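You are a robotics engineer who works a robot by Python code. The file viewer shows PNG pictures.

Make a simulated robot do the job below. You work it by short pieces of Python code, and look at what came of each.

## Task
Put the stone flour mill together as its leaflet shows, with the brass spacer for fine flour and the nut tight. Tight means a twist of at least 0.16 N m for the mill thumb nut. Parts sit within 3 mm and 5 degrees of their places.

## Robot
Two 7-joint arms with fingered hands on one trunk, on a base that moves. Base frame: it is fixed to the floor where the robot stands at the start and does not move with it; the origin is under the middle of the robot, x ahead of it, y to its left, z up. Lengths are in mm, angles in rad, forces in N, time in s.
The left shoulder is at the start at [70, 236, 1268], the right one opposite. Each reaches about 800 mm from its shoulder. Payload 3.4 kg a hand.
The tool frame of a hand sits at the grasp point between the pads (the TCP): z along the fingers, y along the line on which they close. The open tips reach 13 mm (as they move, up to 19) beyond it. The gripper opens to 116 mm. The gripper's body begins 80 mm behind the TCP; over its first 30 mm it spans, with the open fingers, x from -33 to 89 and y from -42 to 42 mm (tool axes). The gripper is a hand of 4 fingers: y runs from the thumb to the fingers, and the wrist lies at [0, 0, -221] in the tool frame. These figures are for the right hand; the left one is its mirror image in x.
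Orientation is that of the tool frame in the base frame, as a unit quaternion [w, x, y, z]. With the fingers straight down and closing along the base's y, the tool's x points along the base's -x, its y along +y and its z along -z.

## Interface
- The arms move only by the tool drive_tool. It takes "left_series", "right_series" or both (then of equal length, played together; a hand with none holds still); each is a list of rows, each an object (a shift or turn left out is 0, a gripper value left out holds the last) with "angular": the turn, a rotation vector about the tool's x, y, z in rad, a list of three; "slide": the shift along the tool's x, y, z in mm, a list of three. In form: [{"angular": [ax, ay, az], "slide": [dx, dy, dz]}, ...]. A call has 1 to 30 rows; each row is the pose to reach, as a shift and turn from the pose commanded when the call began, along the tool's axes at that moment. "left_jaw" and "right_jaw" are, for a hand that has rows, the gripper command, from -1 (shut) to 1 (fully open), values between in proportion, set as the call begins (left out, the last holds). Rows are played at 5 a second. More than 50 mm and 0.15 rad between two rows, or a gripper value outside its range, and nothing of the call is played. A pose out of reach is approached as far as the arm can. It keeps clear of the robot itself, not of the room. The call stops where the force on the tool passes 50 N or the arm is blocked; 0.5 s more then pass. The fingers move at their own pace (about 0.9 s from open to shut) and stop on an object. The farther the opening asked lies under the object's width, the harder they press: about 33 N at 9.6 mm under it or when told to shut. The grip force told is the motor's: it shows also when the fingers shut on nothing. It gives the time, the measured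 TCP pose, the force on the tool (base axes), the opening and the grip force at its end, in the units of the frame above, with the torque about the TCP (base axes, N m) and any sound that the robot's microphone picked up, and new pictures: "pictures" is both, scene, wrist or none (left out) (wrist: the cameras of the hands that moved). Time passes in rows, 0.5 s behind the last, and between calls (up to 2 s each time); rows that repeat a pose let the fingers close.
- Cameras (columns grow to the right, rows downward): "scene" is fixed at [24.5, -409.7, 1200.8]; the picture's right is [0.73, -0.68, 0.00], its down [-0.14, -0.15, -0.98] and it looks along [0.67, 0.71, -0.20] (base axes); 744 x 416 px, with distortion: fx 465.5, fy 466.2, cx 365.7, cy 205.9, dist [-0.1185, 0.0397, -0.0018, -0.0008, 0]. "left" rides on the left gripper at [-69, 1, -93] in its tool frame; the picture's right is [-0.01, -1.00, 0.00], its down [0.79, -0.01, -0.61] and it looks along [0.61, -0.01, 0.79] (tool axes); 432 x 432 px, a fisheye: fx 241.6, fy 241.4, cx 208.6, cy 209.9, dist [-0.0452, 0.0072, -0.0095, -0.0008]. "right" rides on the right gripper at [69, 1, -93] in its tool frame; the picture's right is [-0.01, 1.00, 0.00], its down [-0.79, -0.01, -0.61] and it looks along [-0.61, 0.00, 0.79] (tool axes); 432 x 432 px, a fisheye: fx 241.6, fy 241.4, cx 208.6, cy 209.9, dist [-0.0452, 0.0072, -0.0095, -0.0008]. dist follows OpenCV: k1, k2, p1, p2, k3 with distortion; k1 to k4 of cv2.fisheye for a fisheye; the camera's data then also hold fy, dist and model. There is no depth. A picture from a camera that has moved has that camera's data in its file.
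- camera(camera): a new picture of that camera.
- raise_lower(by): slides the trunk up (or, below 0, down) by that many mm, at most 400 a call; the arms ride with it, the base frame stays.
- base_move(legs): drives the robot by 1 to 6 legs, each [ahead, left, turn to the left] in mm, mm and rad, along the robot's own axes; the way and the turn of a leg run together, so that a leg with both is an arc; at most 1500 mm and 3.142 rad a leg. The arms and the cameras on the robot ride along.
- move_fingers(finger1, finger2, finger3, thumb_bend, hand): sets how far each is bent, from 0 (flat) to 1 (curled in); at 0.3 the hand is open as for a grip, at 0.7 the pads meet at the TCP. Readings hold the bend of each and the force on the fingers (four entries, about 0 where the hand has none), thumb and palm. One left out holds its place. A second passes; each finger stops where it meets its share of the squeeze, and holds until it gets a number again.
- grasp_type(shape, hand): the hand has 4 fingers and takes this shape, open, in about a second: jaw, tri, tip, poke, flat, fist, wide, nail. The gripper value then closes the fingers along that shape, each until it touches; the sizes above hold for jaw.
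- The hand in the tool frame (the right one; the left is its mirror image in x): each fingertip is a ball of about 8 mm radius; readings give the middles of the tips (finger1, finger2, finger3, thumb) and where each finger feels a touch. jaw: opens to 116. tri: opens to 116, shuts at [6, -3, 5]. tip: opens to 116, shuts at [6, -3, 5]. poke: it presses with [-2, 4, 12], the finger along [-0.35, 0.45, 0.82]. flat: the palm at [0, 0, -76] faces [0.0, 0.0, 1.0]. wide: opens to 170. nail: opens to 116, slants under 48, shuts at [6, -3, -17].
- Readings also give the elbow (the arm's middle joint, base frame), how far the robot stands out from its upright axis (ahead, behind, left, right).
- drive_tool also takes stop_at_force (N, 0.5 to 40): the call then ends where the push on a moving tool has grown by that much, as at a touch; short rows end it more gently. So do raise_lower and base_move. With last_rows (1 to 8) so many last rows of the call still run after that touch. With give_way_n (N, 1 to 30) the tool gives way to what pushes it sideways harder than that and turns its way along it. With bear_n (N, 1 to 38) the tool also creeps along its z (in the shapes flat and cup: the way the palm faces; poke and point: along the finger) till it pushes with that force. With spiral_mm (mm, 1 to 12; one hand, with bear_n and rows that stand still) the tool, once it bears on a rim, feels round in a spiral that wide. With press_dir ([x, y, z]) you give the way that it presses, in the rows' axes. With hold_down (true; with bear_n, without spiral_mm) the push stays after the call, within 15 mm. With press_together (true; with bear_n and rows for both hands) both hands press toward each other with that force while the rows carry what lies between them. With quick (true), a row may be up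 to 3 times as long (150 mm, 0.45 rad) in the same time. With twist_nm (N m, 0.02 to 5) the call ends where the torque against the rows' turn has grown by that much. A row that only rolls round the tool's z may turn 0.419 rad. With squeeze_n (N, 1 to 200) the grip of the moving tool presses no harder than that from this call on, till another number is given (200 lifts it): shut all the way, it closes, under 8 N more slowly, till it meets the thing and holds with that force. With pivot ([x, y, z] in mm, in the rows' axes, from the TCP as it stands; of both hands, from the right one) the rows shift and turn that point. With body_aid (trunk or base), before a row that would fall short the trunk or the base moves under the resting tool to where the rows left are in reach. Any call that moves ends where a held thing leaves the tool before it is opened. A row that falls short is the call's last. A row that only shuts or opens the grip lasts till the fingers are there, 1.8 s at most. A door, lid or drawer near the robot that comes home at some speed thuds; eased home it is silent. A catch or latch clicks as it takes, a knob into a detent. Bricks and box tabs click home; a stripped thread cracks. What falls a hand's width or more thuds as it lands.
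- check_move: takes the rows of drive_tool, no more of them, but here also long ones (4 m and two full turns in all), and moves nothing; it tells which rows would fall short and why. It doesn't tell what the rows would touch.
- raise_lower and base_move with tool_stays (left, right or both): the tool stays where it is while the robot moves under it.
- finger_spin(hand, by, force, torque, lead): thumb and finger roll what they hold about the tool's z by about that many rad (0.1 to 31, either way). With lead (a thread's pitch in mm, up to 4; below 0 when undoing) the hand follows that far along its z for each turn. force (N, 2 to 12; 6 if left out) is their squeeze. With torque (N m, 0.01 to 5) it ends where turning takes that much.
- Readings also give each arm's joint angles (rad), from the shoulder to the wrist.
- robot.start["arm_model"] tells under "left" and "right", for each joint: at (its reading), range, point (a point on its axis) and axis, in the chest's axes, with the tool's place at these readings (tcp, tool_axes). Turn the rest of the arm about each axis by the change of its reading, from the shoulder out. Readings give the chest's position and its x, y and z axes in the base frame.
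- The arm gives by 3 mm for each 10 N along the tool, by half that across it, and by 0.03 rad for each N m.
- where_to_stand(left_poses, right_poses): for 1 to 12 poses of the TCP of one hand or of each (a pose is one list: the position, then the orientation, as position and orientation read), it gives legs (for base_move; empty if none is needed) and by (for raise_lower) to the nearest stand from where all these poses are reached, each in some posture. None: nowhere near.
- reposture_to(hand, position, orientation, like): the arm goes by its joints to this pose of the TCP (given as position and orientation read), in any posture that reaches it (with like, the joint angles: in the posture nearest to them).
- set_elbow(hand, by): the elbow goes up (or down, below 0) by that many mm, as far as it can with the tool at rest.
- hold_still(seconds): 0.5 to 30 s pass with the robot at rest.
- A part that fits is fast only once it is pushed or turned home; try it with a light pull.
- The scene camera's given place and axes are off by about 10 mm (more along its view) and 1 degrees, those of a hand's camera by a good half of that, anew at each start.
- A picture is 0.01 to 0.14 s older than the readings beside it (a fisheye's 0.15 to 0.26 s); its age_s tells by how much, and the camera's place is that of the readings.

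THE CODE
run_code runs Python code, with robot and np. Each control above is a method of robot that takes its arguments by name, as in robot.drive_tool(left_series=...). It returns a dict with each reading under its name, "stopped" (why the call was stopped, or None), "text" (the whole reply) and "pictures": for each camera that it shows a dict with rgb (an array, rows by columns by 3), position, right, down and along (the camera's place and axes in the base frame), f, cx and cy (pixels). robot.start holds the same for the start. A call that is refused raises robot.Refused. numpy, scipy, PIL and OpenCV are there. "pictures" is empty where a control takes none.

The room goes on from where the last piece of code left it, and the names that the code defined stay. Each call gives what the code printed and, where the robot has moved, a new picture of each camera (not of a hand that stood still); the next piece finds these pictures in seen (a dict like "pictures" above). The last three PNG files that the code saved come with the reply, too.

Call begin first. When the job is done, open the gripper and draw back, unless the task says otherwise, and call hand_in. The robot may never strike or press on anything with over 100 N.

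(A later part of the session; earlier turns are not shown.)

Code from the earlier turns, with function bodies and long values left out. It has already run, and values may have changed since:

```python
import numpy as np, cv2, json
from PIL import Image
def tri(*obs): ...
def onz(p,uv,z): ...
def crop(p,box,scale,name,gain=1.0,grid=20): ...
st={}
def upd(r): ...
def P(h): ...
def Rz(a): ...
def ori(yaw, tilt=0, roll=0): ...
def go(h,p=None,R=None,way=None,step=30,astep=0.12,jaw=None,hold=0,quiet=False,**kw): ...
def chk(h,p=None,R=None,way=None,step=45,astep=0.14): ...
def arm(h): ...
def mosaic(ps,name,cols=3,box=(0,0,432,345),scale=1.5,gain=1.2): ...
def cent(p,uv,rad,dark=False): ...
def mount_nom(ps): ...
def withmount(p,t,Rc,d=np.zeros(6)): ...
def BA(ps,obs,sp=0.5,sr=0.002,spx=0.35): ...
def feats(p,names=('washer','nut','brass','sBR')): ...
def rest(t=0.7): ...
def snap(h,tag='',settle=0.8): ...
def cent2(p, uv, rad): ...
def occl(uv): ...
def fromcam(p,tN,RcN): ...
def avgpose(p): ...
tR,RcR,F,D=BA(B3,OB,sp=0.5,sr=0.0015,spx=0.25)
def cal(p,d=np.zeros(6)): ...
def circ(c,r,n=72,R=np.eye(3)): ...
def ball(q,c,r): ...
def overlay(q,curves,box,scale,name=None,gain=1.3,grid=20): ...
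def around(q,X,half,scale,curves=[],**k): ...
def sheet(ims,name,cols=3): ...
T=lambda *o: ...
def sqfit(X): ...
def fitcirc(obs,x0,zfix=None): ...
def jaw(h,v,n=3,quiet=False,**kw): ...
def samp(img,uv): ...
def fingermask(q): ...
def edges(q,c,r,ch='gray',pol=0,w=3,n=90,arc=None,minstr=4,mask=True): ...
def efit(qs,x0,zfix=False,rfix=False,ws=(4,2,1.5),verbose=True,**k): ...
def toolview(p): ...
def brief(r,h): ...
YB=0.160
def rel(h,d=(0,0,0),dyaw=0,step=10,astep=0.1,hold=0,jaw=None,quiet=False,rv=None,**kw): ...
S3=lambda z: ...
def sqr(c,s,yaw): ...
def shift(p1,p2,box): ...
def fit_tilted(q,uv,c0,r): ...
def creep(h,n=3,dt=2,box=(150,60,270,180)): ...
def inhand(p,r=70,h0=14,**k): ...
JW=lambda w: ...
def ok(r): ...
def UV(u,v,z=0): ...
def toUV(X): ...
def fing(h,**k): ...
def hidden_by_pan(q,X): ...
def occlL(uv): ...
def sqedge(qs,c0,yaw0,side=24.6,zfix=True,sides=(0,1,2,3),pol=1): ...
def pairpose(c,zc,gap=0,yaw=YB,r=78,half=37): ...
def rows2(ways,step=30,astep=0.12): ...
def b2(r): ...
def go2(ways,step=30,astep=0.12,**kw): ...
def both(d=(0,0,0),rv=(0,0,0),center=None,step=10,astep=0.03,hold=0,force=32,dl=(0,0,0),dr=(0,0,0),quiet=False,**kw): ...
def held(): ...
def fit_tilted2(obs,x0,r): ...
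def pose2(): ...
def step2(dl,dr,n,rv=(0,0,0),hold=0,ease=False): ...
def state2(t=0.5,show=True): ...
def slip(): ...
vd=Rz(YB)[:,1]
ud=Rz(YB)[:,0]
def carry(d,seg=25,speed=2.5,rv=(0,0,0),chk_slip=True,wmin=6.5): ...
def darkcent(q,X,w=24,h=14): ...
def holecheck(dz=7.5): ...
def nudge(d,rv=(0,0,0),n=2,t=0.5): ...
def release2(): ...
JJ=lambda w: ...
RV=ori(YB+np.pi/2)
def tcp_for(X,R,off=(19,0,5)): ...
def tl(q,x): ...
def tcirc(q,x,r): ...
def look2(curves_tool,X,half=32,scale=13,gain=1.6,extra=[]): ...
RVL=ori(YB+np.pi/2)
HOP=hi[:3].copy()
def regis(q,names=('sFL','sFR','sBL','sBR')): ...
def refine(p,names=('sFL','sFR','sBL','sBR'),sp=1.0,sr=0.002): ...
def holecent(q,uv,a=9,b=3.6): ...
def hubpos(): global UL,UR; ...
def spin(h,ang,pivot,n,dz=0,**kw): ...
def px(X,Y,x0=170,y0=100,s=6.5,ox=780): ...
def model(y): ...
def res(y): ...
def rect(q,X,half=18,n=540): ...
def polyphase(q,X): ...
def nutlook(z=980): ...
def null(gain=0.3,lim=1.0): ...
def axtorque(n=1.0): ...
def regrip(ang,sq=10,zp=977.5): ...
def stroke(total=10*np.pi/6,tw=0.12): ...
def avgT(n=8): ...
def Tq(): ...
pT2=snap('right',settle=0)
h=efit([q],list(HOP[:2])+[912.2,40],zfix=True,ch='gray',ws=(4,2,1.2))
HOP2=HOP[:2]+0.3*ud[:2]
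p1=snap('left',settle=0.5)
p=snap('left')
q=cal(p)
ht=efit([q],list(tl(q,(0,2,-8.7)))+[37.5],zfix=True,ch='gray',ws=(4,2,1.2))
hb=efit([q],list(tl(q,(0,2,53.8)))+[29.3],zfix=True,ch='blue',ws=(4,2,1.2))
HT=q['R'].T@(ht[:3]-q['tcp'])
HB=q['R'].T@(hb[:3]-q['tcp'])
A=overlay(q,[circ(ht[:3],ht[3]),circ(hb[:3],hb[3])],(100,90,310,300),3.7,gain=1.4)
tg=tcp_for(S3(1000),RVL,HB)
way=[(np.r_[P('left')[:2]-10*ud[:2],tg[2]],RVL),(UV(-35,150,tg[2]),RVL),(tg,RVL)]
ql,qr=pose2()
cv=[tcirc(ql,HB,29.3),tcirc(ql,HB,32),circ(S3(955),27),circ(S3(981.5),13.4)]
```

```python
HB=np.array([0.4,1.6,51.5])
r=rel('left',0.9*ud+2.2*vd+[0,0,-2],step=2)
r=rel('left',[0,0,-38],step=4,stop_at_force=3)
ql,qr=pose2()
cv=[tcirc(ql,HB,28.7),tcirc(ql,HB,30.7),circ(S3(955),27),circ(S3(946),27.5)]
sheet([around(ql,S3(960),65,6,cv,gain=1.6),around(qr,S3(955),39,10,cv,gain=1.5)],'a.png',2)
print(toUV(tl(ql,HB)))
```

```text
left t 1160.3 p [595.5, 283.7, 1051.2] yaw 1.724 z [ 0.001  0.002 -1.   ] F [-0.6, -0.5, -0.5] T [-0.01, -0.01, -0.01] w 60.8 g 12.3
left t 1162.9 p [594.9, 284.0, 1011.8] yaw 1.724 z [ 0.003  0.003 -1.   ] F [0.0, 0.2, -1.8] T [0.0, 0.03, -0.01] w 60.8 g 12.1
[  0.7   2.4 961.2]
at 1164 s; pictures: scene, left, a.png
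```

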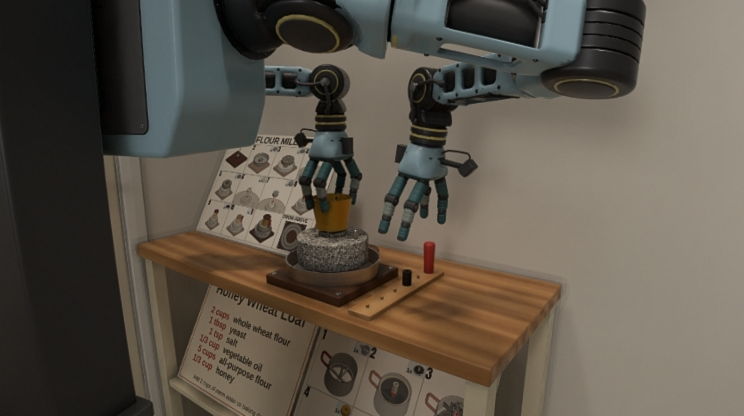

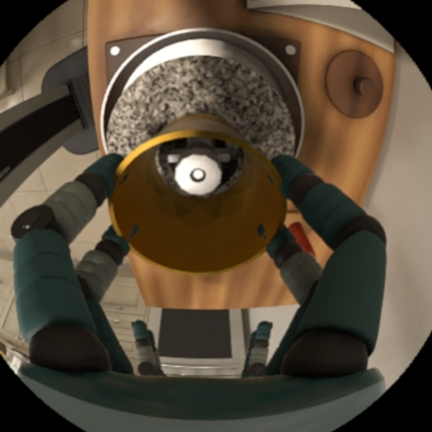

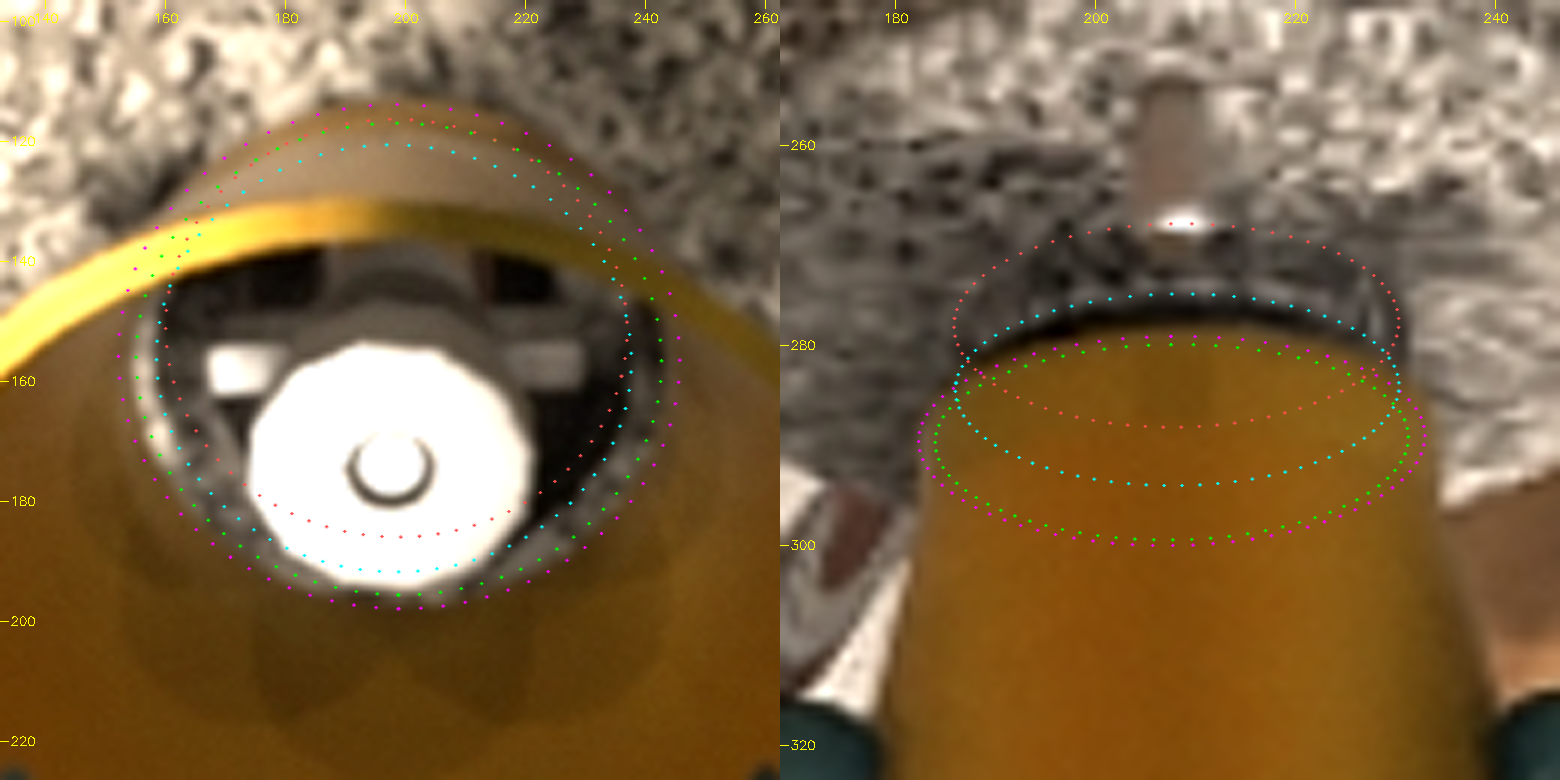

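```python
r=rel('left',-0.4*ud-1.4*vd,step=1)
r=rel('left',[0,0,-19],step=1.0,stop_at_force=3)
ql,qr=pose2()
cv=[tcirc(ql,HB,28.7),tcirc(ql,HB,30.7),circ(S3(955),27),circ(S3(946),27.5)]
sheet([around(ql,S3(960),65,6,cv,gain=1.6),around(qr,S3(955),39,10,cv,gain=1.5)],'a.png',2)
print(toUV(tl(ql,HB)),st['left_mean force'],st['left_torque'],st['left_finger forces'])
```

```text
left t 1164.6 p [594.6, 282.6, 1013.7] yaw 1.724 z [ 0.001  0.002 -1.   ] F [0.0, 0.3, -0.7] T [-0.02, -0.01, 0.0] w 60.8 g 11.7
left t 1168.6 p [594.7, 281.8, 999.0] yaw 1.724 z [ 0.001  0.002 -1.   ] F [0.2, 0.0, -0.9] T [-0.05, 0.03, -0.02] w 60.3 g 13.0
   >> stopped in row 18 (left hand): the force on the tool changed by as much as was asked; the commanded pose now lies on the row's line, as far along as the tool got
[  0.5   0.4 947.4] [-0.27, 0.1, -0.82] [0.0, 0.02, -0.02] [11.3, 11.5, 10.9, 0.0, 12.3, 0.0]
at 1169 s; pictures: scene, left, a.png
```

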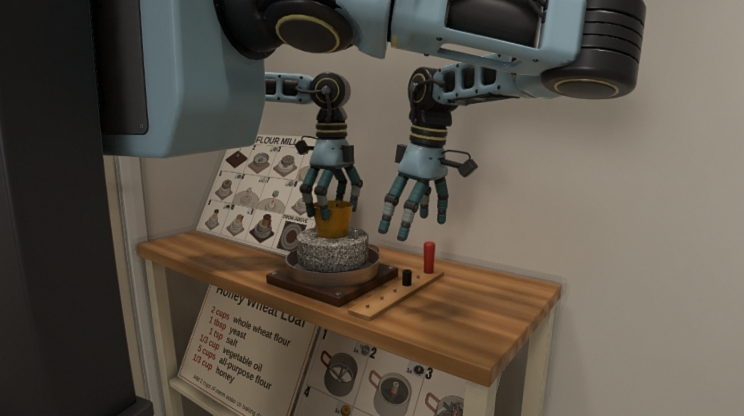

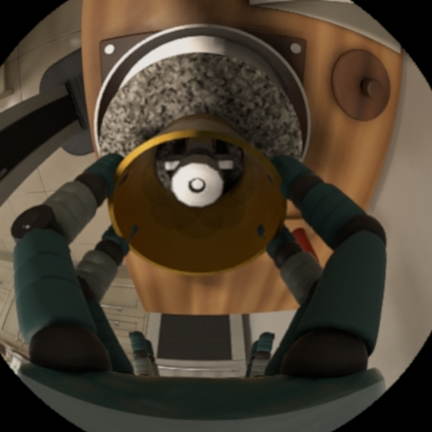

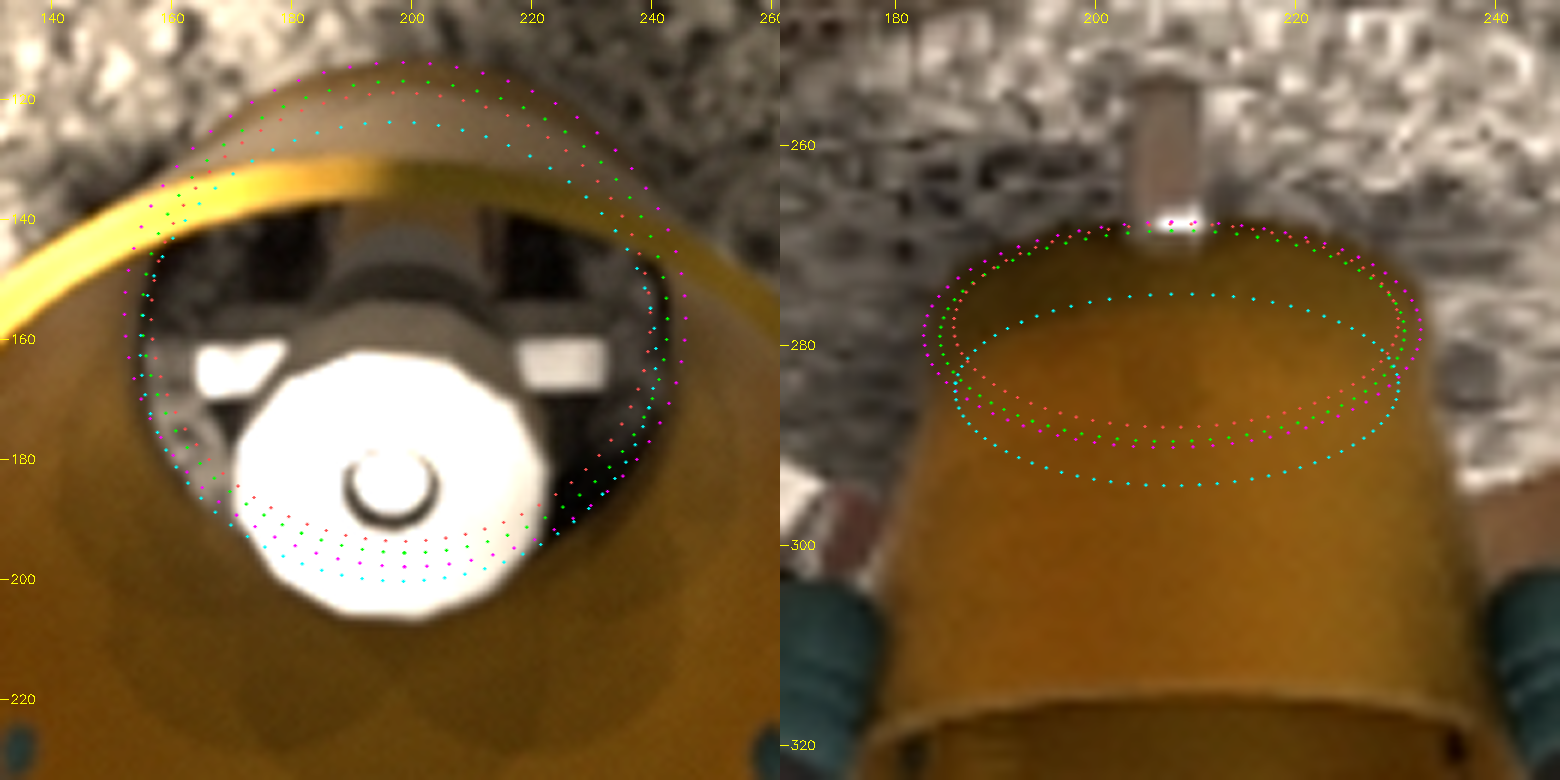

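```python
for i in range(3):
    r=rel('left',[0,0,-0.8],step=0.4,hold=3)
    if st['left_mean force'][2]>1.0: break
r=jaw('left',JJ(96),n=5,squeeze_n=200)
r=rel('left',[0,0,50],step=5,stop_at_force=3)
ql,qr=pose2()
ht=efit([ql],list(S3(1009))+[37.5],zfix=True,ch='gray',ws=(3,2,1.2));print(toUV(ht[:3]))
cv=[circ(S3(1009),40),circ(S3(1009),37.5),circ(S3(946.5),30.7)]
sheet([around(ql,S3(1000),78,5,cv,gain=1.4),around(qr,S3(975),52,7.5,cv,gain=1.5)],'a.png',2)
Image.fromarray(around(ql,UV(165,90,865),50,8,[],gain=1.6)).save('b.png');qlid=ql
```

```text
left t 1170.8 p [594.3, 281.9, 998.9] yaw 1.724 z [ 0.001  0.002 -1.   ] F [0.68, -0.02, 1.68] T [-0.02, 0.0, -0.03] w 60.8 g 12.4
left t 1172.8 p [594.6, 282.2, 998.3] yaw 1.724 z [ 0.001  0.002 -1.   ] F [0.35, -0.1, 0.4] T [-0.01, 0.07, -0.02] w 97.2 g 0.0
   tips [[-18.5, 55.6, 4.7], [19.2, 57.3, 5.1], [18.9, -56.3, 4.9], [-18.5, -56.1, 4.4]] ff [0.0, 0.0, 0.0, 0.0, 0.0, 0.0] bend [0.37, 0.37, 0.37, 0.37]
left t 1175.3 p [595.3, 281.0, 1048.7] yaw 1.724 z [ 0.003  0.003 -1.   ] F [-0.3, -1.3, 0.5] T [0.0, 0.03, -0.01] w 97.2 g 0.0
[ 594.35  281.73 1009.     37.45] mad 0.18 [84]
[   0.8    0.8 1009. ]
at 1176 s; pictures: scene, left, a.png, b.png
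```

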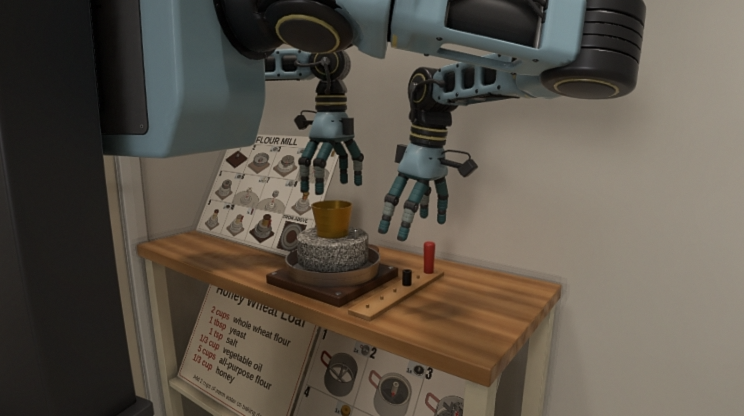

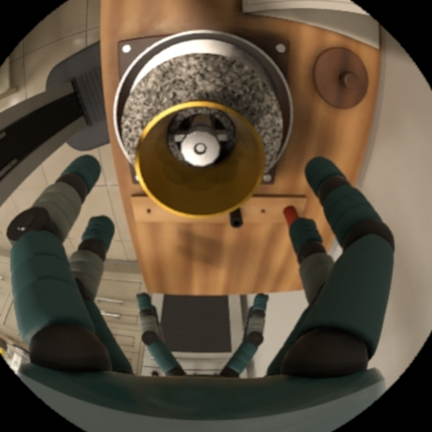

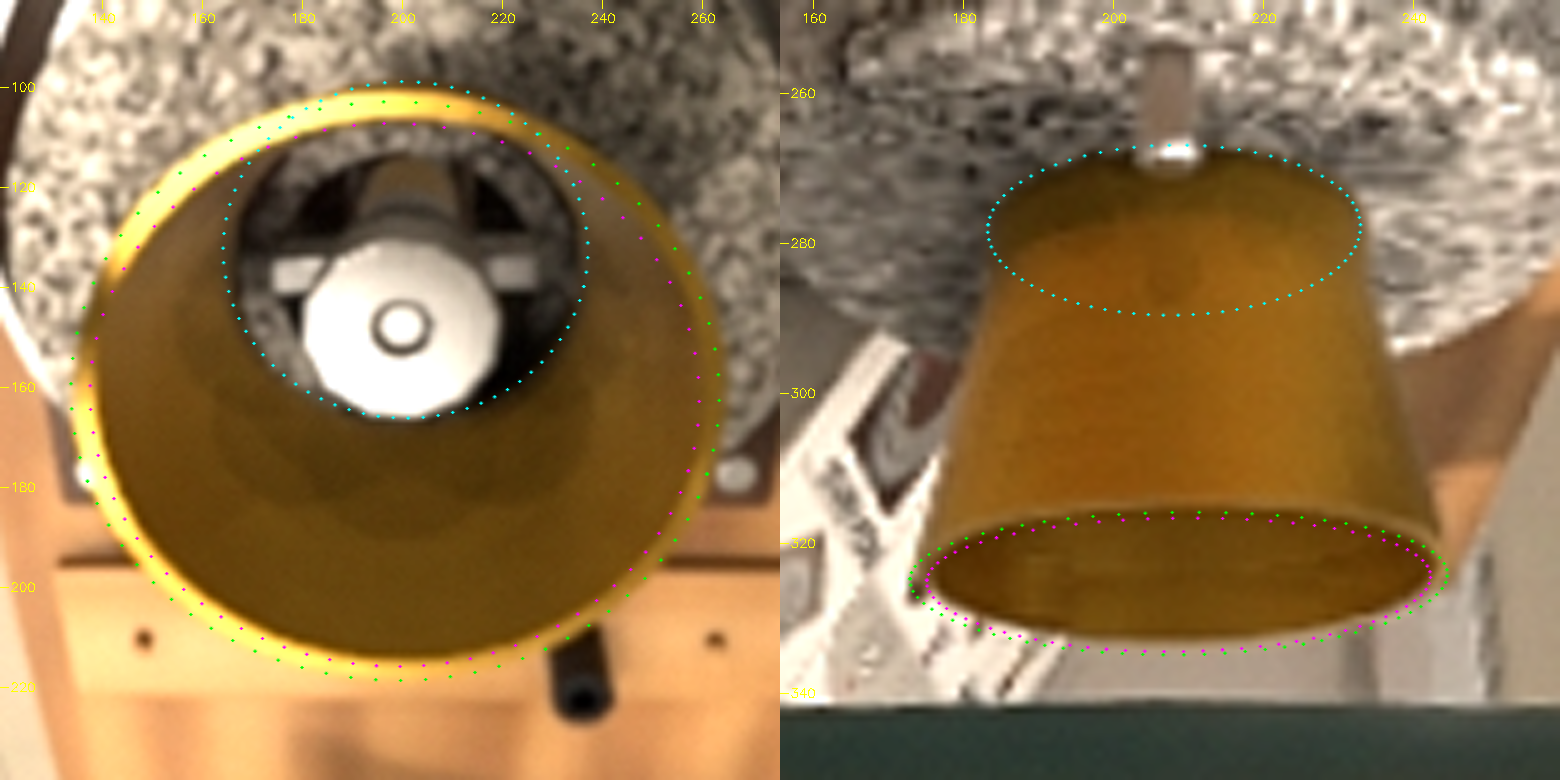

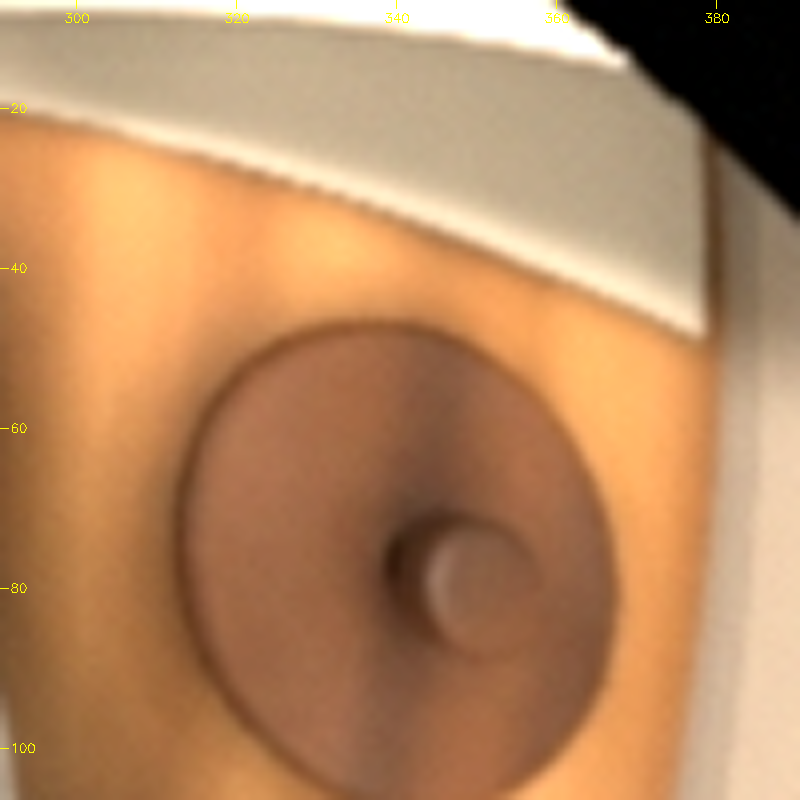

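```python
qa=refine(pT2);qb=qlid
kt=tri((qb,(350.7,80.0)),(qa,(376.5,48.5)));print(kt)
kt=np.array(kt[0] if isinstance(kt,tuple) else kt);print('knob',toUV(kt))
l=efit([qa,qb],list(kt[:2])+[860,41],ch='red',ws=(5,3,1.5));print(toUV(l[:3]))
k=efit([qa,qb],list(kt)+[10],ch='gray',ws=(2,1.2));print(toUV(k[:3]))
print('back edge',toUV(onz(qb,(378.5,70),849.5)),toUV(onz(qb,(376,100),849.5)),'stand',toUV(onz(qb,(378,48.5),849.5)),toUV(onz(qb,(300,22.5),849.5)))
cv=[circ(l[:3],l[3]),circ(k[:3],k[3])]
sheet([around(qa,l[:3],48,8,cv,gain=1.6),around(qb,l[:3],48,8,cv,gain=1.6)],'a.png',2)
print(toUV(st['left_elbow']),toUV(st['right_elbow']),toUV(st['chest position']))
```

```text
(array([766.6, 372.8, 862. ]), [0.5, 0.6])
knob [185.3  63.3 862. ]
[758.52 370.98 855.14  43.86] mad 0.29 [90, 90]
[177.1  62.8 855.1]
[754.27 370.   881.57   9.98] mad 0.20 [66, 58]
[172.7  62.5 881.6]
back edge [242.8  92.4 849.5] [245.5  44.7 849.5] stand [239.1 126.7 849.5] [114.1 125.3 849.5]
[-169.3  257.5 1274.8] [-157.7 -475.9 1255.4] [-444.2  -51.6 1303.5]
at 1176 s; pictures: a.png
```

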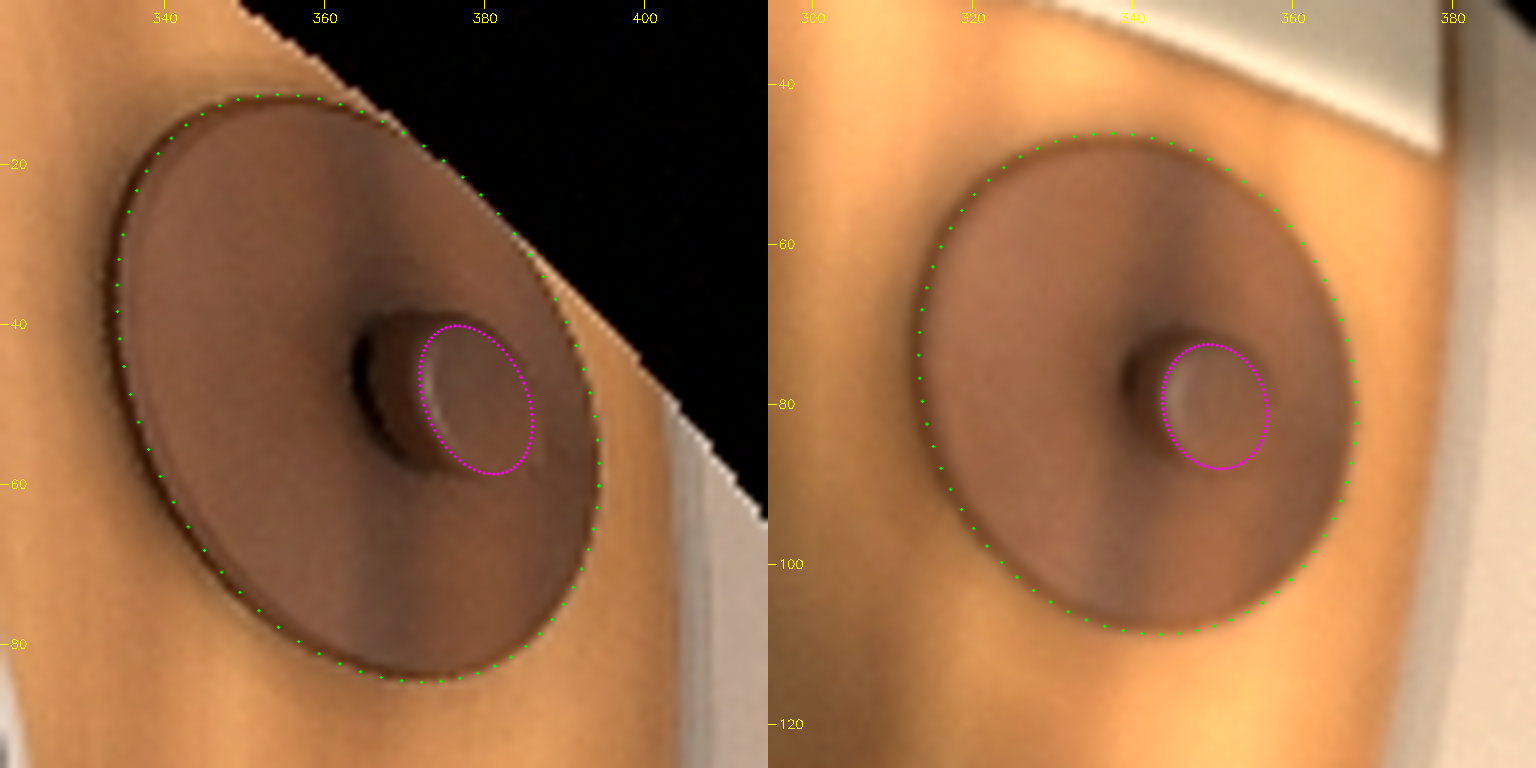

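```python
r=go('left',way=[(UV(-20,100,1070),RVL),(UV(-70,290,1080),RVL)],jaw=1,step=25)
LID=UV(175,62.7)[:2]
RL=ori(YB+np.pi+np.radians(-115))
OFF2=(-19,0,4.5)
way=[(UV(60,-160,1060),RL),(UV(150,-60,1050),RL),(tcp_for(np.r_[LID,960],RL,OFF2),RL),(tcp_for(np.r_[LID,873],RL,OFF2),RL)]
c_=chk('right',way=way)
print(st['trunk travel left (down, up)'],st['stands out'])
```

```text
left t 1179.7 p [476.3, 557.1, 1078.5] yaw 1.732 z [-0.     0.003 -1.   ] F [0.3, 0.5, 0.4] T [0.02, 0.0, 0.01] w 115.9 g 0.0
right hand would fall short: row 11, 12, 13 (row 11: the arm is stretched; short by 20.0 mm and 0.0 rad; the last pose is in reach with the trunk moved by -200.0 mm; with body_aid the robot looks for a place from which the rows are in reach)
right fingertips at the last pose, as now bent (base frame): [[684.0, 352.0, 872.0], [694.0, 388.0, 872.0], [821.0, 352.0, 872.0], [811.0, 316.0, 872.0]]
[-810.0, 130.0] [528.0, 263.0, 527.0, 550.0]
at 1180 s; pictures: scene, left
```

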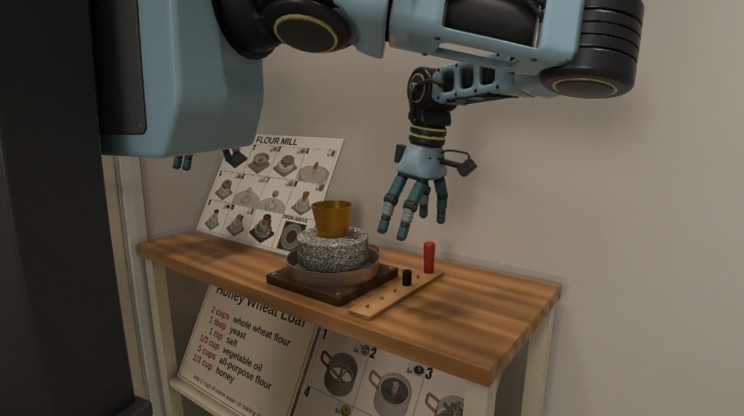

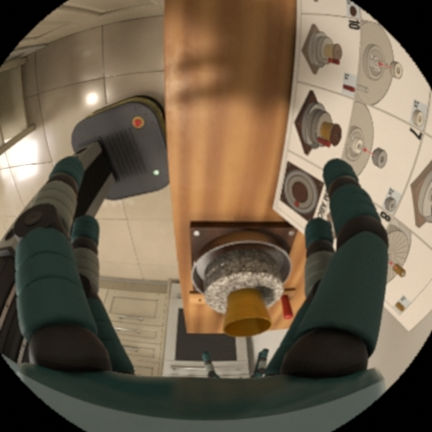

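```python
r=go('right',UV(-20,-190,1060),RV,step=20)
r=upd(robot.base_move(legs=[[25,0,0.12]]));print(r['stopped'],st['robot x, y, heading'],r.get('heard'))
rest(0.8)
print(toUV(P('right')),toUV(P('left')),toUV(st['left_elbow']))
r=go('right',UV(40,-110,1060),RL,step=20)
p=snap('right');q=cal(p);q2=refine(p,sp=5,sr=0.005)
print('shift of camera by screws',(q2['position']-q['position']).round(1))
cv=[np.array([F[n]]) for n in ('sFL','sFR','sBL','sBR')]+[circ(S3(1006.5),40),circ(np.r_[LID,858],43)]
Image.fromarray(overlay(q,cv,(40,40,360,340),3,gain=1.4)).save('a.png')
way=[(UV(150,-60,1050),RL),(tcp_for(np.r_[LID,960],RL,OFF2),RL),(tcp_for(np.r_[LID,873],RL,OFF2),RL)]
c_=chk('right',way=way)
```

```text
right t 1181.2 p [603.9, 90.6, 1059.1] yaw 1.727 z [-0.002  0.001 -1.   ] F [0.1, -0.9, 1.1] T [-0.04, 0.0, -0.03] w 116.0 g 0.1
None [183.3, 169.5, 0.516] None
[  18.5 -129.3 1059. ] [ -90.4  341.9 1079.4] [-369.4  466.5 1289.5]
right t 1185.2 p [649.7, 176.9, 1060.6] yaw 1.294 z [-0.003  0.    -1.   ] F [-0.4, -1.1, 0.6] T [-0.02, 0.02, 0.0] w 116.0 g 0.1
shift of camera by screws [-0.2  1.2 -0.2]
every row is in reach
right fingertips at the last pose, as now bent (base frame): [[685.0, 353.0, 872.0], [696.0, 389.0, 872.0], [823.0, 352.0, 873.0], [812.0, 317.0, 873.0]]
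at 1186 s; pictures: scene, right, left, a.png
```

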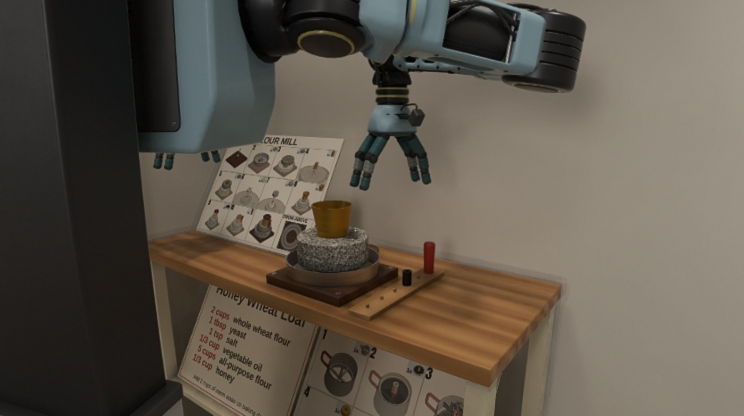

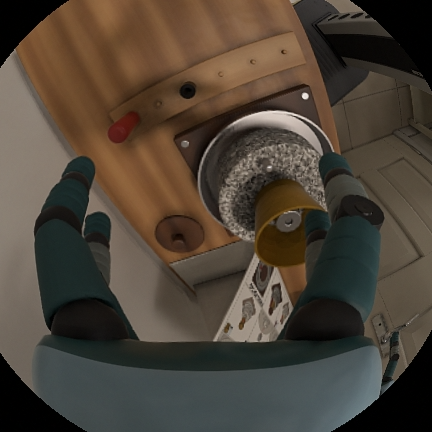

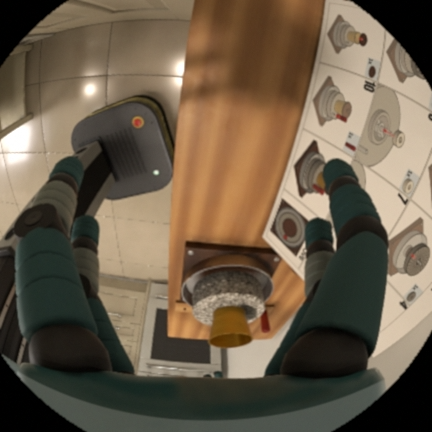

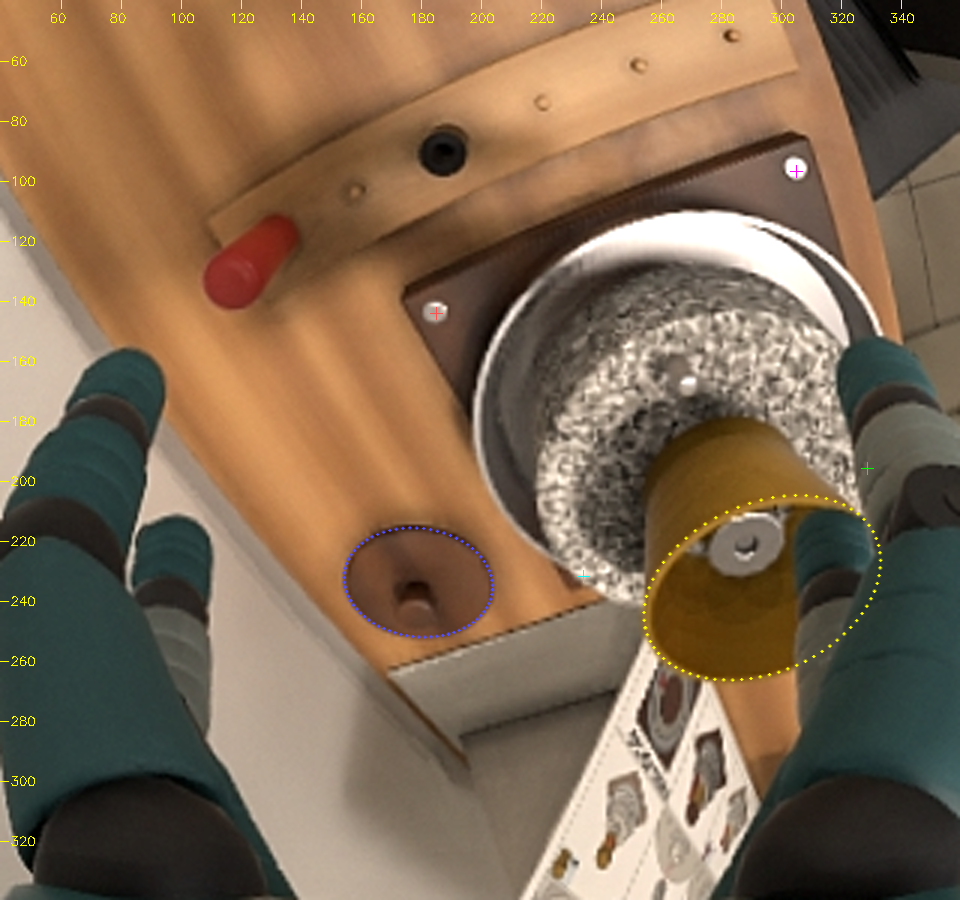

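```python
r=go('right',way=[(UV(150,-50,1040),RL),(tcp_for(np.r_[LID,990],RL,OFF2),RL)],jaw=JJ(36),step=15,stop_at_force=5)
pA=snap('right');qA=cal(pA)
r=go('right',tcp_for(np.r_[LID,910],RL,OFF2),RL,step=8,stop_at_force=3)
p=snap('right');q=cal(p)
l=efit([qA,q],list(LID)+[858,43],ch='red',ws=(5,3,1.5));print(toUV(l[:3]))
k=efit([qA,q],list(LID)+[881,10],ch='gray',ws=(3,2,1.2));print(toUV(k[:3]))
cv=[circ(l[:3],l[3]),circ(k[:3],k[3])]
sheet([around(qA,l[:3],64,6,cv,gain=1.8),around(q,l[:3],64,6,cv,gain=1.8)],'a.png',2)
print(toUV(st['right_elbow']),st['right_joint angles'])
```

```text
right t 1196.7 p [753.0, 352.4, 993.3] yaw 1.287 z [ 0.008 -0.001 -1.   ] F [0.3, -0.3, 0.1] T [0.01, 0.0, -0.01] w 35.2 g 0.1
right t 1201.1 p [751.2, 352.5, 915.2] yaw 1.297 z [-0.004  0.005 -1.   ] F [-0.4, -0.1, 0.2] T [0.03, 0.01, 0.01] w 35.2 g 0.0
[755.23 371.97 856.65  43.98] mad 0.31 [84, 64]
[174.   64.3 856.7]
[754.87 369.71 883.5   10.51] mad 0.37 [90, 81]
[173.3  62.1 883.5]
[ -25.8 -185.6 1205.6] [1.185, 0.243, -1.401, 0.857, -1.902, 1.377, 1.408]
at 1202 s; pictures: scene, right, a.png
```

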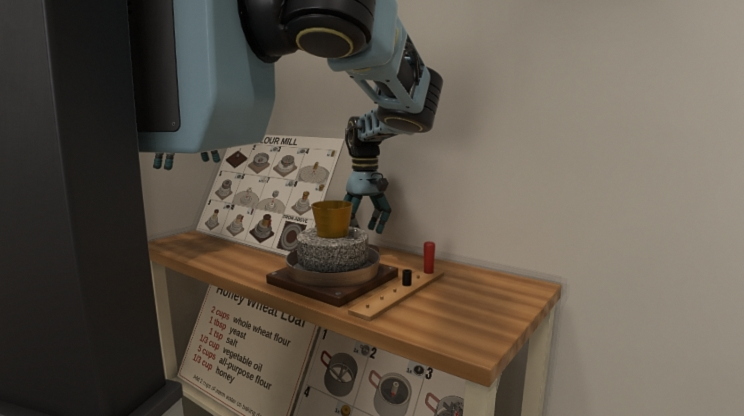

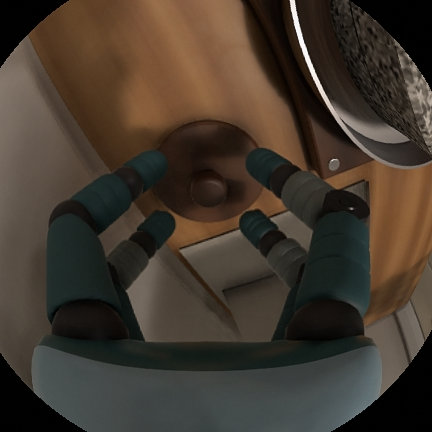

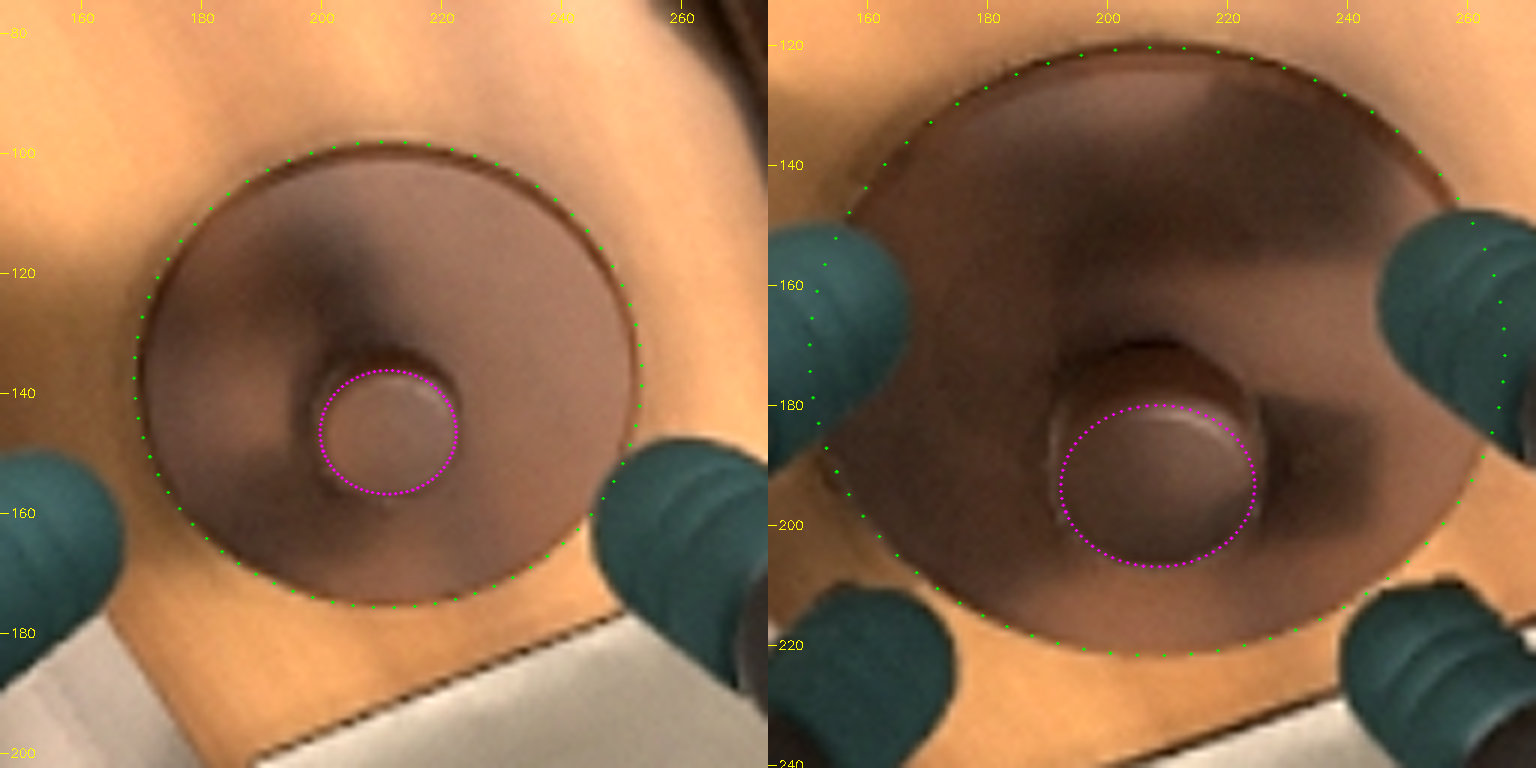

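```python
LID=(l[:2]+2*k[:2])/3
r=go('right',tcp_for(np.r_[LID,887],RL,OFF2),RL,step=4,stop_at_force=3)
if not r['stopped']:
    r=go('right',tcp_for(np.r_[LID,873.5],RL,OFF2),RL,step=1.3,stop_at_force=2.5)
p=snap('right');q=cal(p)
k2=efit([q],list(LID)+[883.5,10.5],zfix=True,ch='gray',ws=(3,2,1.2));print(toUV(k2[:3]),q['R'].T@(k2[:3]-q['tcp']))
l2=efit([q],list(LID)+[857.5,43.9],zfix=True,ch='red',ws=(3,2,1.2));print(toUV(l2[:3]),q['R'].T@(l2[:3]-q['tcp']))
cv=[circ(l2[:3],l2[3]),circ(k2[:3],k2[3])]
Image.fromarray(around(q,l2[:3],80,5.5,cv,gain=2)).save('a.png');print(st['right_mean force'],st['right_finger forces'])
```

```text
right t 1203.6 p [749.9, 351.8, 891.7] yaw 1.297 z [-0.002  0.003 -1.   ] F [0.5, -0.2, 0.5] T [-0.02, 0.01, -0.01] w 35.2 g 0.1
right t 1206.1 p [748.1, 352.5, 877.8] yaw 1.291 z [ 0.005 -0.006 -1.   ] F [0.5, 0.4, -0.1] T [-0.02, 0.03, -0.02] w 35.2 g 0.1
[754.14 368.34 883.5   11.56] mad 0.19 [60]
[172.3  60.9 883.5] [-16.28696324  -0.51980471  -6.46469922]
[755.77 371.89 857.5   44.44] mad 0.33 [48]
[174.5  64.1 857.5] [-20.23551647  -1.00550195  19.52442579]
[0.23, 0.04, -0.02] [0.0, 0.0, 0.1, 0.0, 0.1, 0.0]
at 1207 s; pictures: scene, right, a.png
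```

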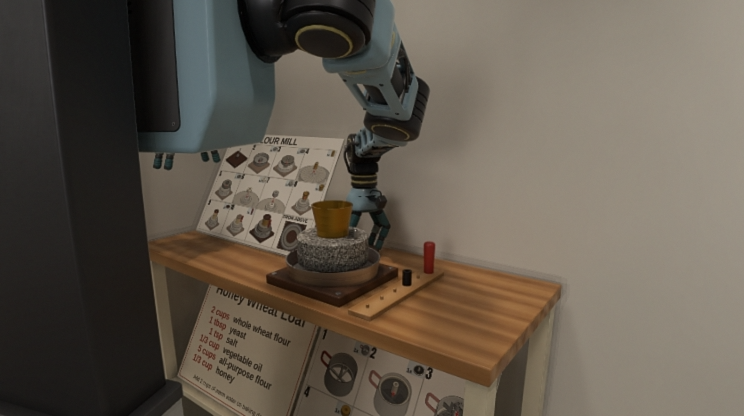

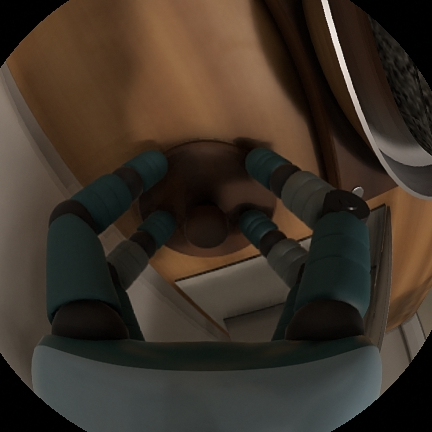

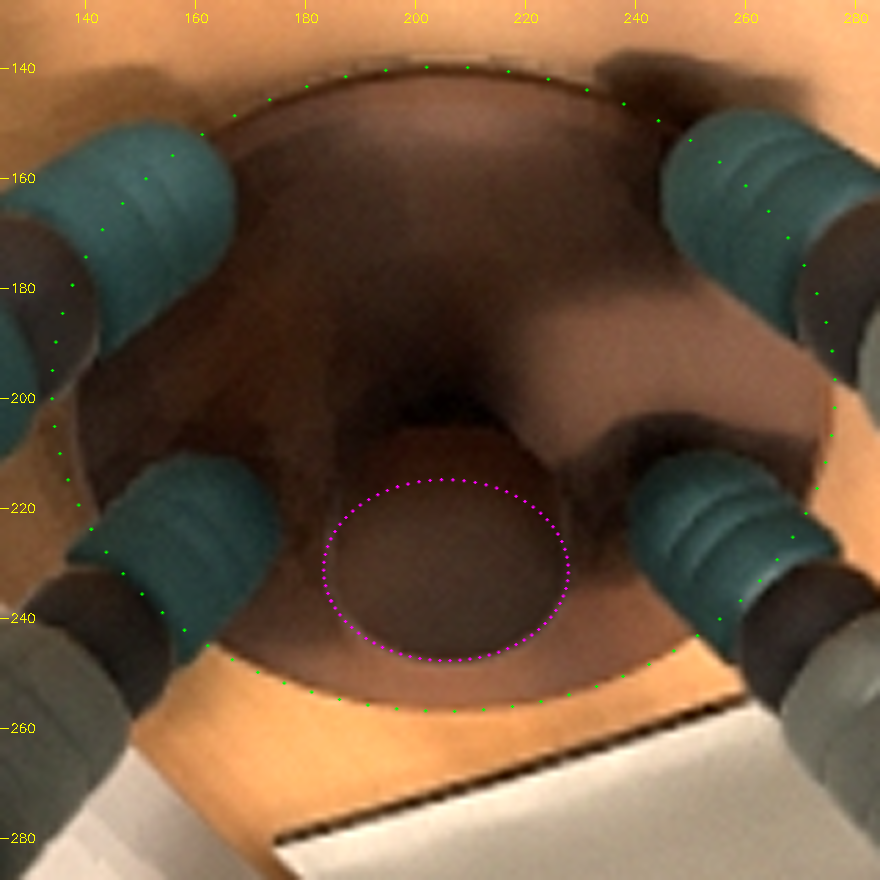

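```python
r=jaw('right',-1,n=9,squeeze_n=12)
print(st['right_touch'],st['right_mean force'])
p1=snap('right',settle=0.5)
r=rel('right',[0,0,15],step=2.5,stop_at_force=4)
p=snap('right');q=cal(p)
print(st['right_fingertips'],st['right_touch'],st['right_finger forces'],st['right_mean force'])
sheet([crop(x,(125,120,285,280),4.8,None,2) for x in (p1,p)],'a.png',2)
```

```text
right t 1210.3 p [748.1, 352.5, 877.6] yaw 1.291 z [ 0.005 -0.006 -1.   ] F [0.1, 0.02, 0.03] T [0.03, -0.01, -0.02] w 5.7 g 12.3
   tips [[18.8, 4.2, 4.3], [-19.0, 17.8, 5.3], [-19.1, -16.7, 5.2], [17.8, -5.5, 4.4]] ff [0.1, 10.5, 10.2, 0.1, 0.0, 0.0] bend [0.72, 0.63, 0.64, 0.72]
[None, [-18.1, 12.6, 4.5], [-19.4, -11.3, 5.2], None] [0.1, 0.02, 0.03]
right t 1212.4 p [750.1, 352.0, 893.3] yaw 1.291 z [ 0.004 -0.005 -1.   ] F [0.3, -0.5, -0.8] T [-0.01, -0.01, 0.0] w 5.7 g 11.8
[[18.8, 4.2, 4.3], [-19.0, 17.8, 5.3], [-19.1, -16.7, 5.2], [17.8, -5.5, 4.4]] [None, [-18.0, 12.7, 4.9], [-19.1, -11.0, 4.9], None] [0.1, 10.5, 10.4, 0.0, 0.0, 0.0] [0.54, 0.32, -0.4]
at 1213 s; pictures: scene, right, a.png
```

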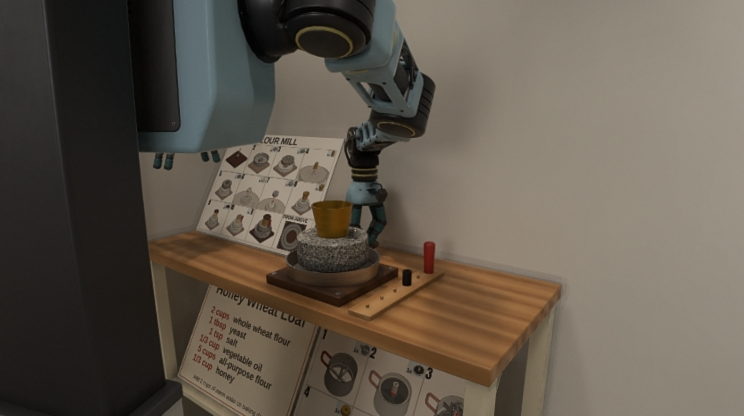

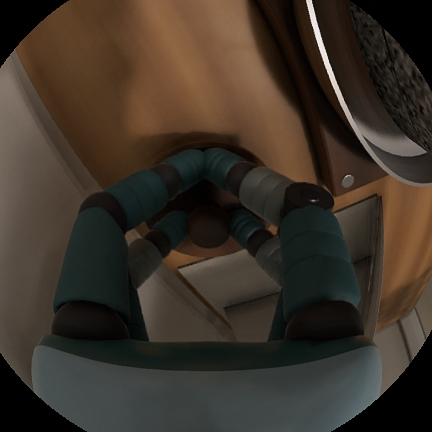

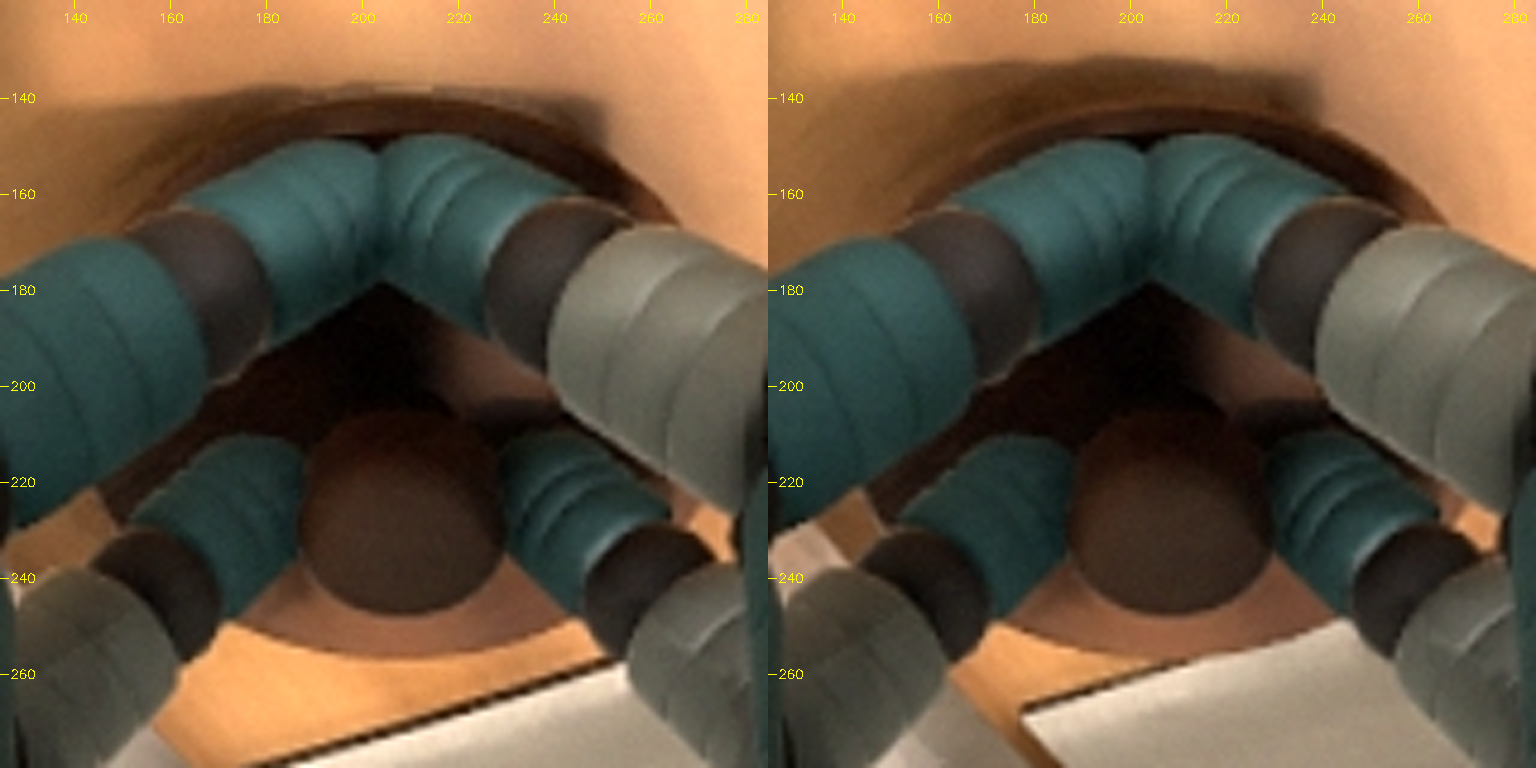

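```python
LB=np.array([-19.3,0.6,28.0])
p0=P('right')
r=go('right',way=[(p0+[0,0,40]-15*vd,RL),(np.r_[(p0-30*vd-10*ud)[:2],1056],RL)],step=10,stop_at_force=5)
tg=tcp_for(S3(1022),RL,LB)
r=go('right',way=[(np.r_[tg[:2],1056],RL),(tg,RL)],step=12)
Ro=ori(YB+np.pi/2,-0.25)
r=go('left',way=[(UV(-30,250,1040),Ro),(UV(0,170,985),Ro)],jaw=0,step=25)
def lidlook():
    ql,qr=pose2()
    cv=[tcirc(qr,LB,36.5),tcirc(qr,LB-[0,0,5.5],42.4),tcirc(qr,LB-[0,0,10.5],42.4),circ(S3(1006.5)+0.6*ud+0.6*vd,40),circ(S3(1006.5)+0.6*ud+0.6*vd,37.5)]
    sheet([around(ql,S3(1012),56,7,cv,gain=1.5),around(qr,S3(1025),98,4,cv,gain=1.5)],'a.png',2)
    Image.fromarray(around(ql,S3(1012),56,8,[],gain=1.5)).save('b.png')
    print('lid uv',toUV(tl(qr,LB)),'tcp',qr['tcp'],st['right_mean force']);return ql,qr
ql,qr=lidlook()
```

```text
right t 1220.3 p [746.2, 319.3, 1055.9] yaw 1.290 z [-0.003  0.    -1.   ] F [0.7, -0.1, -1.2] T [-0.02, -0.04, 0.01] w 5.7 g 11.9
right t 1223.8 p [587.1, 262.8, 1049.3] yaw 1.297 z [ 0.001 -0.002 -1.   ] F [0.4, -0.5, -1.0] T [-0.05, -0.01, -0.02] w 5.7 g 11.9
left t 1226.2 p [567.8, 448.1, 985.0] yaw 1.732 z [ 0.038 -0.241 -0.97 ] F [-0.6, 0.5, 0.3] T [0.0, -0.06, -0.01] w 57.2 g 0.1
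lid uv [  -0.9   -1.1 1021.6] tcp [ 588.40180814  260.72691804 1049.5695068 ] [-0.03, -0.15, -0.16]
at 1227 s; pictures: scene, right, left, a.png, b.png
```

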